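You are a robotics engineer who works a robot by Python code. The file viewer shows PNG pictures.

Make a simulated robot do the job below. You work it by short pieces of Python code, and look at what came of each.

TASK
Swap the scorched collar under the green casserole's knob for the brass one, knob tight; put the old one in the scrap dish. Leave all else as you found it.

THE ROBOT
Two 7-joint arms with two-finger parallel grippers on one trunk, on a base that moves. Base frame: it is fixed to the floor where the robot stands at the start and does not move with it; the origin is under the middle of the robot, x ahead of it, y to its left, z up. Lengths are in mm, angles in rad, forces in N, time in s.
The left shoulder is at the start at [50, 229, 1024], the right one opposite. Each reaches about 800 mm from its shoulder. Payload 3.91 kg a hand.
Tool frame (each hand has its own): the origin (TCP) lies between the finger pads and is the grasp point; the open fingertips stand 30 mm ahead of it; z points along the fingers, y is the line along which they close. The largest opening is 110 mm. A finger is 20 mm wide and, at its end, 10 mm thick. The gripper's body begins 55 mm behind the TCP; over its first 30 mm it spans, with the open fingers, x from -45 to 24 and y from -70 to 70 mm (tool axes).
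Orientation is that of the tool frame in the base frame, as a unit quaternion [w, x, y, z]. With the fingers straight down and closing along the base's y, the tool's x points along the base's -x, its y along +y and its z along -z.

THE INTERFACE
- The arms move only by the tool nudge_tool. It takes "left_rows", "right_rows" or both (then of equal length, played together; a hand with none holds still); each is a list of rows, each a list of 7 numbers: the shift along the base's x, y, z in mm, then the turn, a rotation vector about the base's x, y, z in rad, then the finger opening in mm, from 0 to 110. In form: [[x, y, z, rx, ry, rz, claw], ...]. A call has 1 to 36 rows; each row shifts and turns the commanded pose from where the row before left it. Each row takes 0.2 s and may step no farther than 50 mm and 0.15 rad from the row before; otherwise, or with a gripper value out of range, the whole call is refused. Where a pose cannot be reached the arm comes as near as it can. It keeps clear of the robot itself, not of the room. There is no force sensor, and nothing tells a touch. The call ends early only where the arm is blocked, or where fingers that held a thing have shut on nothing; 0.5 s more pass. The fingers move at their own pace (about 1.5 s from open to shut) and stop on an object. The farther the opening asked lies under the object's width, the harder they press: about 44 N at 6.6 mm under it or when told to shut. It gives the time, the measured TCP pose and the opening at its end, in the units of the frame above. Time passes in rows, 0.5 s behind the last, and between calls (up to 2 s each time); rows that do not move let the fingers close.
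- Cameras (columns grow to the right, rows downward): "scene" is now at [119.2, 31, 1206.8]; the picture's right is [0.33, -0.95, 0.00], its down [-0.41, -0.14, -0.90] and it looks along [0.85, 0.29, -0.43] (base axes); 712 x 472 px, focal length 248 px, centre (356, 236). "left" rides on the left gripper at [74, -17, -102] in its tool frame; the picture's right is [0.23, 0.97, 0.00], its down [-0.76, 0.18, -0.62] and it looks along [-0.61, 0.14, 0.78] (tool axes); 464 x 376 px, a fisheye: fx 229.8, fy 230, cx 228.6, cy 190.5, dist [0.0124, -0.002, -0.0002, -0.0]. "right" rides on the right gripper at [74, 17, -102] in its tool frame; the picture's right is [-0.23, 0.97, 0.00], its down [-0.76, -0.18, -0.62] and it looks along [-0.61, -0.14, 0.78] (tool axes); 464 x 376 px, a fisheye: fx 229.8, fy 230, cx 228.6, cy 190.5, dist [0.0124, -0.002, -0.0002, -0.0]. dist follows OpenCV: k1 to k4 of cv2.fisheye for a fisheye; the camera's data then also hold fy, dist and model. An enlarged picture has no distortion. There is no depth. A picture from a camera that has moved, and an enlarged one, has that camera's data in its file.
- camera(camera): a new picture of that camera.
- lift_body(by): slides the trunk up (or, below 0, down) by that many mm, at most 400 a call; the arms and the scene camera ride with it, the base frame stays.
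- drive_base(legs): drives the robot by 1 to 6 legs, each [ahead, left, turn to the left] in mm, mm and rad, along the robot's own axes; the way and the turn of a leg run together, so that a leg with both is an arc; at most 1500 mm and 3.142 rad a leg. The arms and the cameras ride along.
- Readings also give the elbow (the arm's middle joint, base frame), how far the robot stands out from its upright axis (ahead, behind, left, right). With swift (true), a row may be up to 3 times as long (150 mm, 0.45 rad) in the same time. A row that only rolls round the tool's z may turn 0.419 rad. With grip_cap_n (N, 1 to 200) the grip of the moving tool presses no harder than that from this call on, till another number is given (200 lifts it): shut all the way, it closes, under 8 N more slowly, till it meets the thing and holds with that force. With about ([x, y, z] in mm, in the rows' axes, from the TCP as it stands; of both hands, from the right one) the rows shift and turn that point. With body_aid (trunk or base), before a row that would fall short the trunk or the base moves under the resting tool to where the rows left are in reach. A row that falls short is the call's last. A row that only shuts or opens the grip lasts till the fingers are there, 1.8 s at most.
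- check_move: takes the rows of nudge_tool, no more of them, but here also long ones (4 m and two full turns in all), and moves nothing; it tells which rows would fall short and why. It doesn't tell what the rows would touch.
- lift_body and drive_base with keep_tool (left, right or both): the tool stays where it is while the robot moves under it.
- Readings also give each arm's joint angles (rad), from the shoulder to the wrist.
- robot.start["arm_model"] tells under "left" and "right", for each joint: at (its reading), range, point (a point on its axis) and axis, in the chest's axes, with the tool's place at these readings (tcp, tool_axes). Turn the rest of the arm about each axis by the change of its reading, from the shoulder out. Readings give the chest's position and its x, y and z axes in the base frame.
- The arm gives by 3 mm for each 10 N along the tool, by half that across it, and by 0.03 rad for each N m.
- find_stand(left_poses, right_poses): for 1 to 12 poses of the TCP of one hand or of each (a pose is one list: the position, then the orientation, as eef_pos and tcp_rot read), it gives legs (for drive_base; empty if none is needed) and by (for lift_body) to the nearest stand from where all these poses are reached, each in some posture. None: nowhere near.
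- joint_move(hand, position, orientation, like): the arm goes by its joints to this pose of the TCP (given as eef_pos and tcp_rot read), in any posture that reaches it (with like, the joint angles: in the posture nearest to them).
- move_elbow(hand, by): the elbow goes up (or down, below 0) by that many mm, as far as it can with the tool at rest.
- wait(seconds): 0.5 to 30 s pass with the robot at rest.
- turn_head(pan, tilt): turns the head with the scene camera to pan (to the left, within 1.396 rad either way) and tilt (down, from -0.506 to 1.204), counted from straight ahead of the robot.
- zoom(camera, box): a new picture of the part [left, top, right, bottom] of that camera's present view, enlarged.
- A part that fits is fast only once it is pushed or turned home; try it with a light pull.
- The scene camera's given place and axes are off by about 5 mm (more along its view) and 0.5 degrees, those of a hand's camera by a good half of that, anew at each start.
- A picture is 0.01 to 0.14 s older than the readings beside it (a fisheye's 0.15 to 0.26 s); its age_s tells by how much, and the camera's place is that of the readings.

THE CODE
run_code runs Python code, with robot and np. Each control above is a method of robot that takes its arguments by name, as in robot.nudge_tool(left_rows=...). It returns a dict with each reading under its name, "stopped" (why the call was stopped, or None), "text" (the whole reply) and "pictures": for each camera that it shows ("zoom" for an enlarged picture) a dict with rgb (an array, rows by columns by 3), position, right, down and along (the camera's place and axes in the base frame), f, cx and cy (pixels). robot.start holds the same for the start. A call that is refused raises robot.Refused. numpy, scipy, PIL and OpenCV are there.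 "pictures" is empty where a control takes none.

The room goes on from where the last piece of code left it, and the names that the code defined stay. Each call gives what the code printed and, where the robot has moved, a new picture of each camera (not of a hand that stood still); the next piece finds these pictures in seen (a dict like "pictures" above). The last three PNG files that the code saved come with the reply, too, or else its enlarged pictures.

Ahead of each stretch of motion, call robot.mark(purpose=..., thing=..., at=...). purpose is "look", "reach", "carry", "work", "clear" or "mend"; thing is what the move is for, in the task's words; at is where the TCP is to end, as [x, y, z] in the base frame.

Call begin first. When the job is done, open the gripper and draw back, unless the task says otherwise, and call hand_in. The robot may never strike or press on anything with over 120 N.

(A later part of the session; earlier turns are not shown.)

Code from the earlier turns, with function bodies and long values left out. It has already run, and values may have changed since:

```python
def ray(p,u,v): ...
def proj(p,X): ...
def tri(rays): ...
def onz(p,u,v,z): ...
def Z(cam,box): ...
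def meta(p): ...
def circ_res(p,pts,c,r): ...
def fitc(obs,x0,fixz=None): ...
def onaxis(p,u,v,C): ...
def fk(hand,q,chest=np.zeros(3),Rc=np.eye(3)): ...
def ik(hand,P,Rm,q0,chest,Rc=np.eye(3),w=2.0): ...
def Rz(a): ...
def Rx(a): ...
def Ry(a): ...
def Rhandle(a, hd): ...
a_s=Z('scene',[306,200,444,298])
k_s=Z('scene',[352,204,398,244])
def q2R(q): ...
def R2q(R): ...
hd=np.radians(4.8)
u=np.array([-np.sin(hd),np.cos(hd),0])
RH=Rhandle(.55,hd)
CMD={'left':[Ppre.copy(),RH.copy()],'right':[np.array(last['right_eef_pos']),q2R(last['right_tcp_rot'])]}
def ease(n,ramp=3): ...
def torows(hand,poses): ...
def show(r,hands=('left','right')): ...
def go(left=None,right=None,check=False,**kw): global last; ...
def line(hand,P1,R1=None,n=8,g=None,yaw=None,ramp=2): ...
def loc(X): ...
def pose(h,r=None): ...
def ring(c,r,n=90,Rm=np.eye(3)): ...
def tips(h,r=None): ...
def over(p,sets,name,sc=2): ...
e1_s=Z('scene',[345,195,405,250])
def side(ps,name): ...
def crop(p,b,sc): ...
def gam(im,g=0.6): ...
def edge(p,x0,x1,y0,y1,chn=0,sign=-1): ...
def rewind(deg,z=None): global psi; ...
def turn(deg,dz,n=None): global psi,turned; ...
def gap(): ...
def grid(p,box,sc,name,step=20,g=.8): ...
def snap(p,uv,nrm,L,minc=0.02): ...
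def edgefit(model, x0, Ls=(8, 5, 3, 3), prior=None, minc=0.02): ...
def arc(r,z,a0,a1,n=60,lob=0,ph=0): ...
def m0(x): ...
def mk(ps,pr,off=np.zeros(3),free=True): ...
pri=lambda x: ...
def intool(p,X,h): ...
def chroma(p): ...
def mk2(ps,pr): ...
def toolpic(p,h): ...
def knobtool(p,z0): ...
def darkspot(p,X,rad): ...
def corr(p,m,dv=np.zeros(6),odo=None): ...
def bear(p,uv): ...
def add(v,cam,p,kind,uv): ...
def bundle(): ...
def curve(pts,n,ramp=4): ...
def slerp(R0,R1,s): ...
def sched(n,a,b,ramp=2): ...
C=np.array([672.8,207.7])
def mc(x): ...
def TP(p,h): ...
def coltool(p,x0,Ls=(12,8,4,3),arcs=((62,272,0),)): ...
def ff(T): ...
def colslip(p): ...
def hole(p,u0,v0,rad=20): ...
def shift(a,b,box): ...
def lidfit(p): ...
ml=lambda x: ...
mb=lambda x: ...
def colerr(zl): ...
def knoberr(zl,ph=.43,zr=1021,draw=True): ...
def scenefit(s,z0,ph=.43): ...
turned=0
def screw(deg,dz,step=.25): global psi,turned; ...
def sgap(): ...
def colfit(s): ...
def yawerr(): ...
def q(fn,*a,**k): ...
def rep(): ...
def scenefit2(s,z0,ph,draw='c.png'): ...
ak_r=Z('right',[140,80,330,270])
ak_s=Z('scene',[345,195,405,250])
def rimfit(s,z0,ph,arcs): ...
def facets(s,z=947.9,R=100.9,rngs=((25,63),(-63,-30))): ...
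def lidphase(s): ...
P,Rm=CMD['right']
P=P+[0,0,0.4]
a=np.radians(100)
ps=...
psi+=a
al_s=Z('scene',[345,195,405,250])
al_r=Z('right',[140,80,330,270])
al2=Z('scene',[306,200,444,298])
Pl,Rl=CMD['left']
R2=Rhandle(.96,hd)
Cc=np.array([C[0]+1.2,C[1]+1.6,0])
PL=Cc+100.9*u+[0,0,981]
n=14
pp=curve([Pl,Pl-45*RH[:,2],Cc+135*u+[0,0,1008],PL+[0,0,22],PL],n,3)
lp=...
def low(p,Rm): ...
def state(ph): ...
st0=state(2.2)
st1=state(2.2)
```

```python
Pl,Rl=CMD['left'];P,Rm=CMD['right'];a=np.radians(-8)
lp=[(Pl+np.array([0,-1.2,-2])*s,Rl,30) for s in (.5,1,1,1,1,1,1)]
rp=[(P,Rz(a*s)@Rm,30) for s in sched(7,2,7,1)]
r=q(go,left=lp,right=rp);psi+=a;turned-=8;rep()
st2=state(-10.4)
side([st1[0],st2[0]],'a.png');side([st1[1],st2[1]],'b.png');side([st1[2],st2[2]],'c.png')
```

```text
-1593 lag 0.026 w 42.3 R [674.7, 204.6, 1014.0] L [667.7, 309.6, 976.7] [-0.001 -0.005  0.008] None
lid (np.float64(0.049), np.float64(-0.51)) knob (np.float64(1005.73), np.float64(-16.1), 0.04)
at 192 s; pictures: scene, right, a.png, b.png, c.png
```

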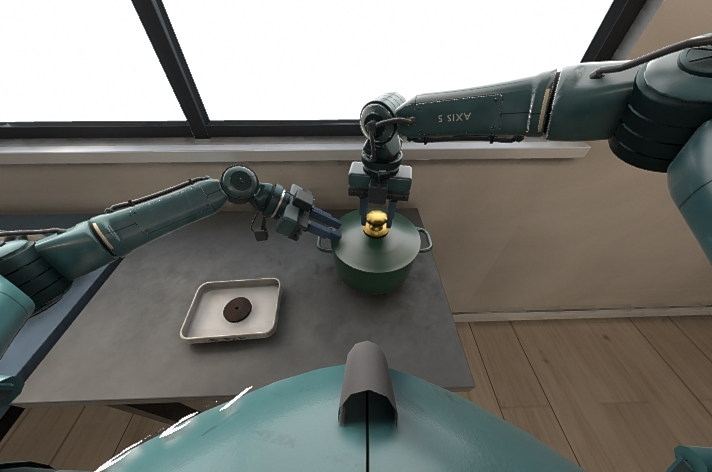

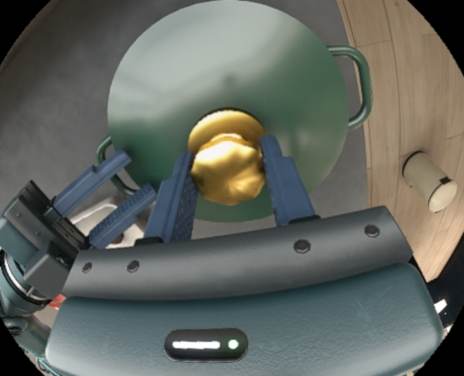

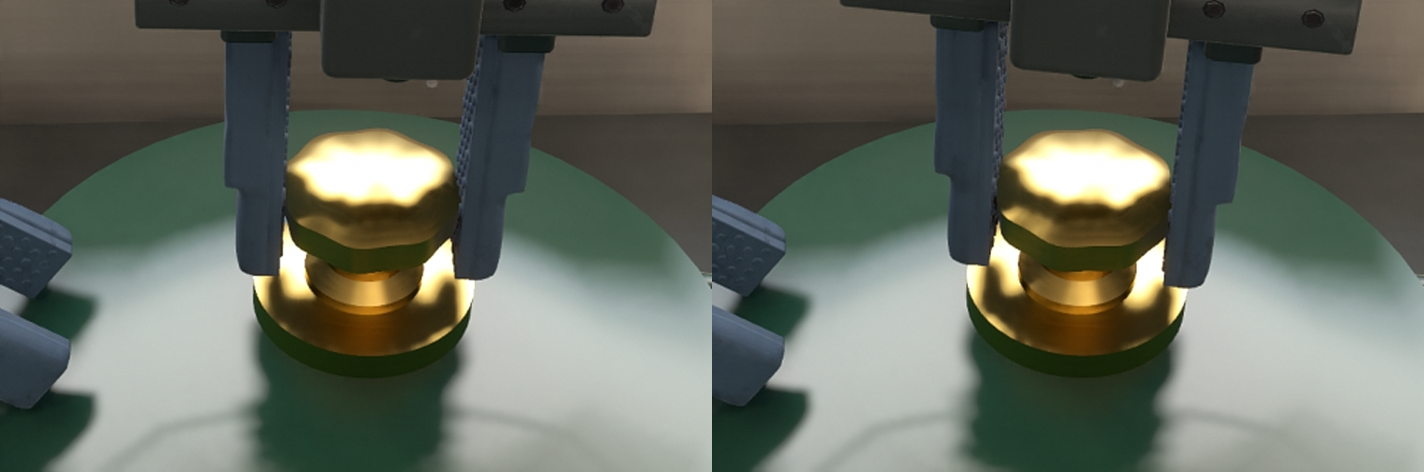

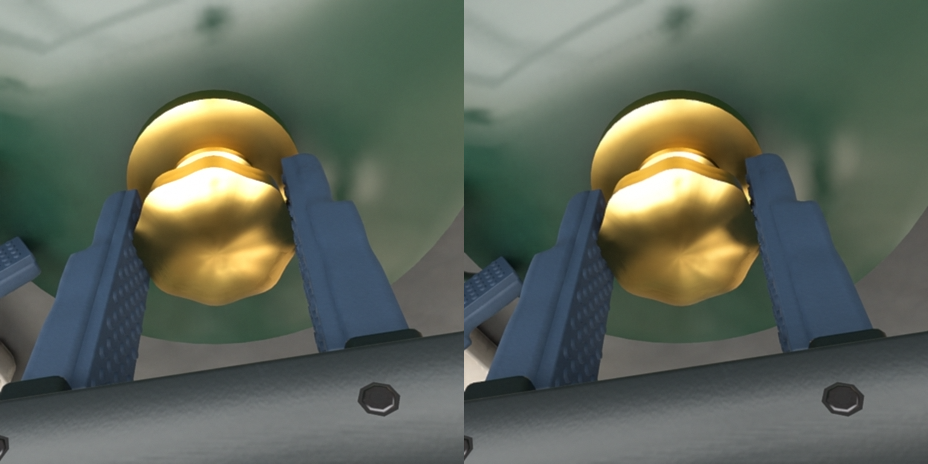

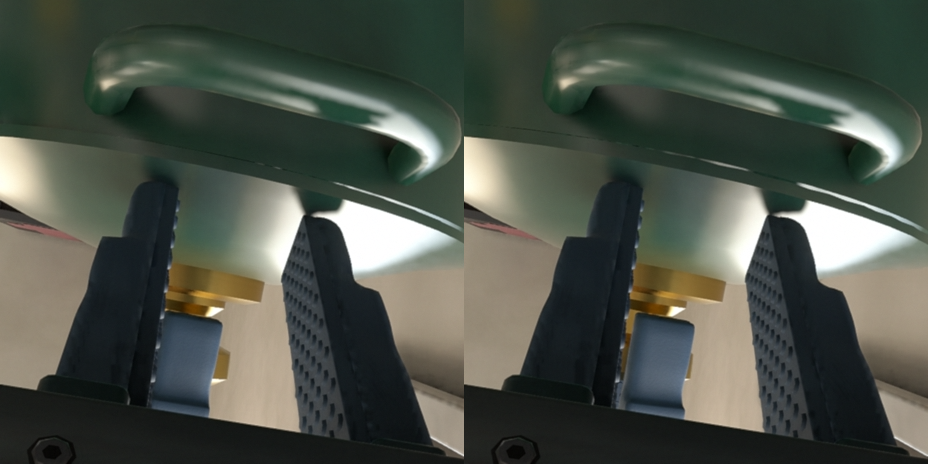

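```python
Pl,Rl=CMD['left'];P,Rm=CMD['right']
robot.mark(purpose='clear',thing="green casserole's knob and lid",at=[610,70,1140])
r=q(go,right=[(P,Rm,70)])
n=14
rp=[(p,Rm,70 if i<4 else 110) for i,p in enumerate(curve([P,P+[0,0,75],[610,70,1140]],n,5))]
lp=[(p,Rl,30 if i<4 else 110) for i,p in enumerate(curve([Pl,Pl+[0,10,55],[610,420,1090]],n,5))]
r=go(left=lp,right=rp)
fin=Z('scene',[306,200,444,298]);fk_=Z('scene',[352,204,398,244]);fd=Z('scene',[175,265,295,355]);fs=Z('scene',[345,195,405,250])
print(lidphase(fs),rimfit(fs,1005.7,np.radians(-16),((150,240),)))
side([a_s,fin],'a.png');side([k_s,fk_],'b.png');side([fd],'c.png')
```

```text
t 197.4 stopped None chest [165.9, 225.0, 1193.7]
left [ 608.9  418.4 1089.3] err [-1.1 -1.6 -0.7] [ 0.002 -0.001 -0.003] w 109.9 q [1.171, 1.169, -1.061, 1.852, 2.211, -1.129, -0.969]
right [ 607.6   69.8 1142. ] err [-2.4 -0.2  2. ] [-0.002 -0.004  0.   ] w 110.0 q [2.196, 0.637, -1.946, 1.754, -1.089, 1.513, 1.133]
(np.float64(0.059), np.float64(-0.58)) (np.float64(1005.75), np.float64(-16.3), 0.05)
at 197 s; pictures: scene, right, left, a.png, b.png, c.png
```

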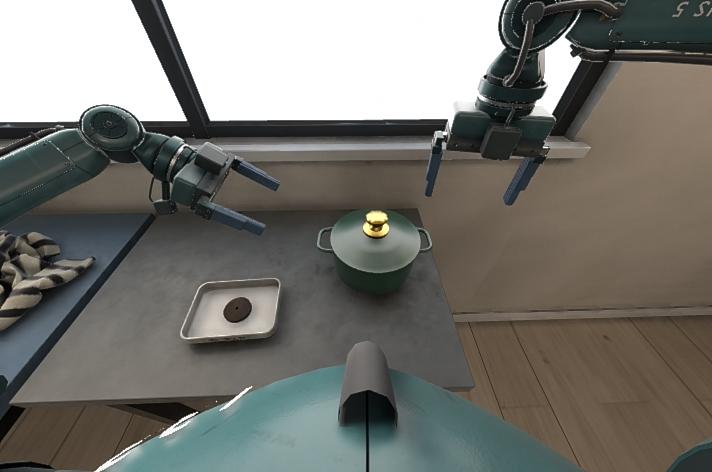

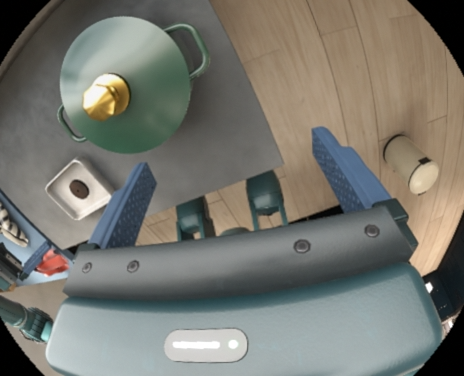

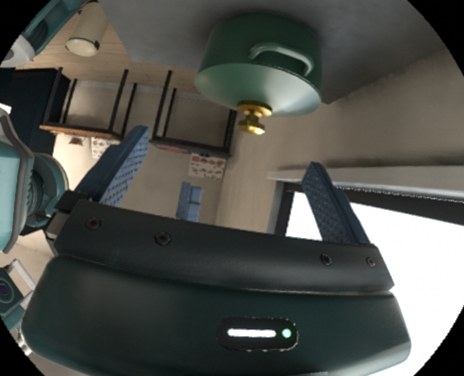

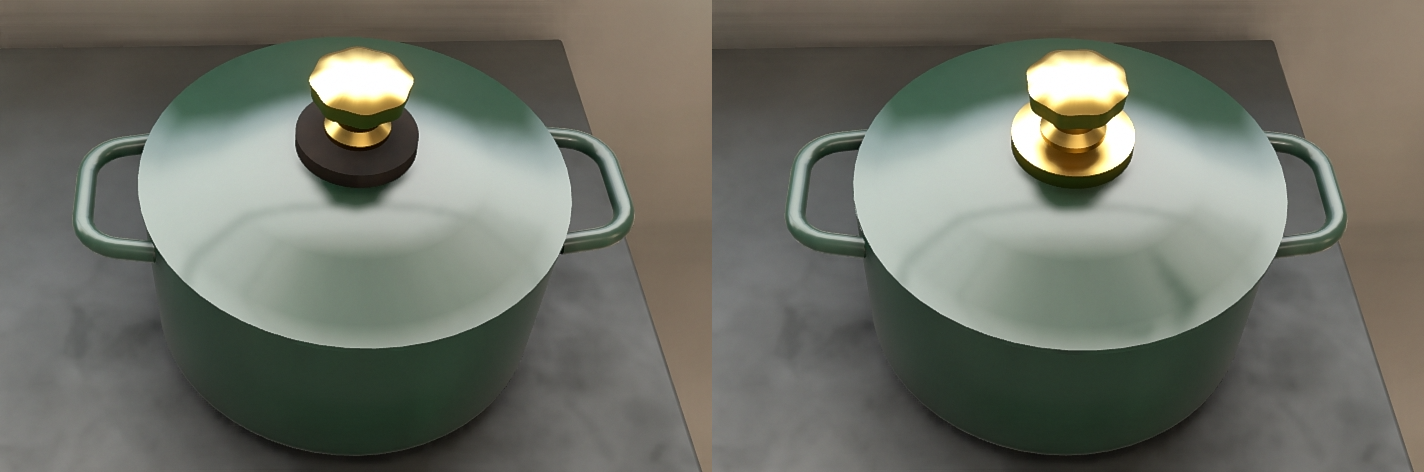

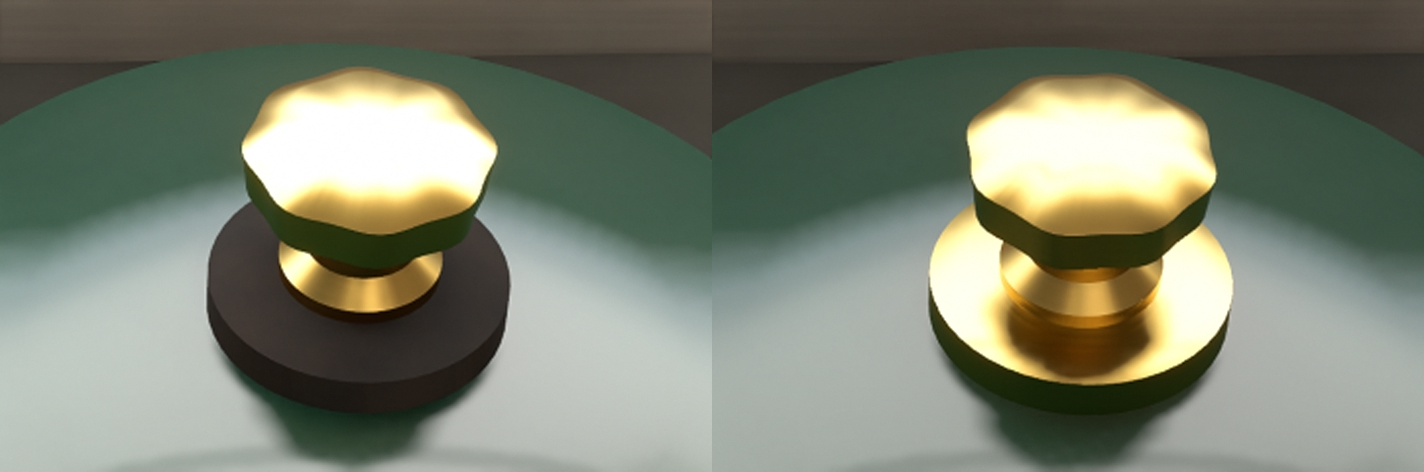

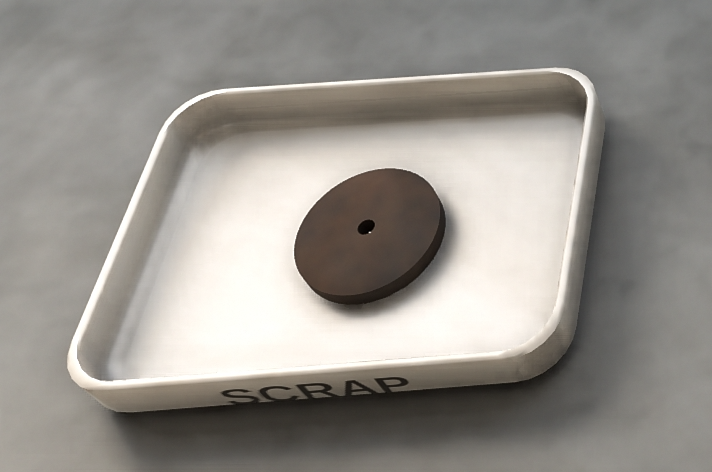

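```python
Z('left',[188,8,328,148]);Z('left',[228,92,278,142])
```

```text
at 197 s; pictures: 261_zoom.png, 262_zoom.png
```

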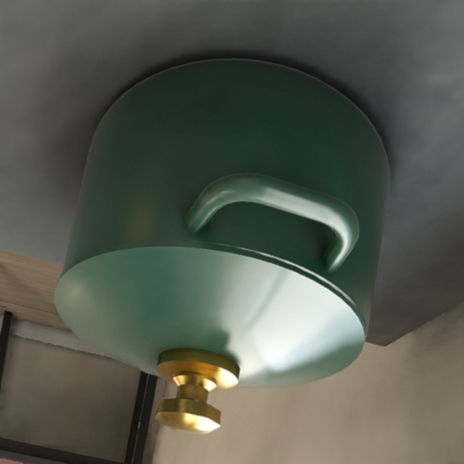

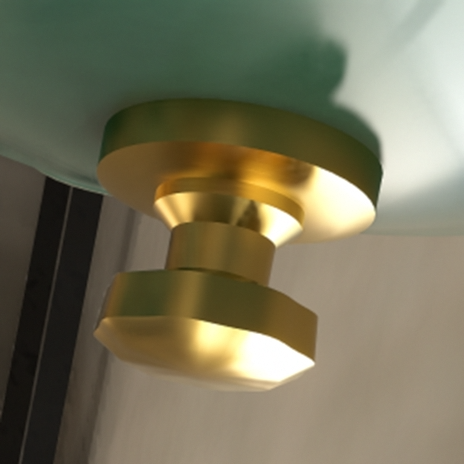

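Request:
hand_in()

```text
Handed in.
```

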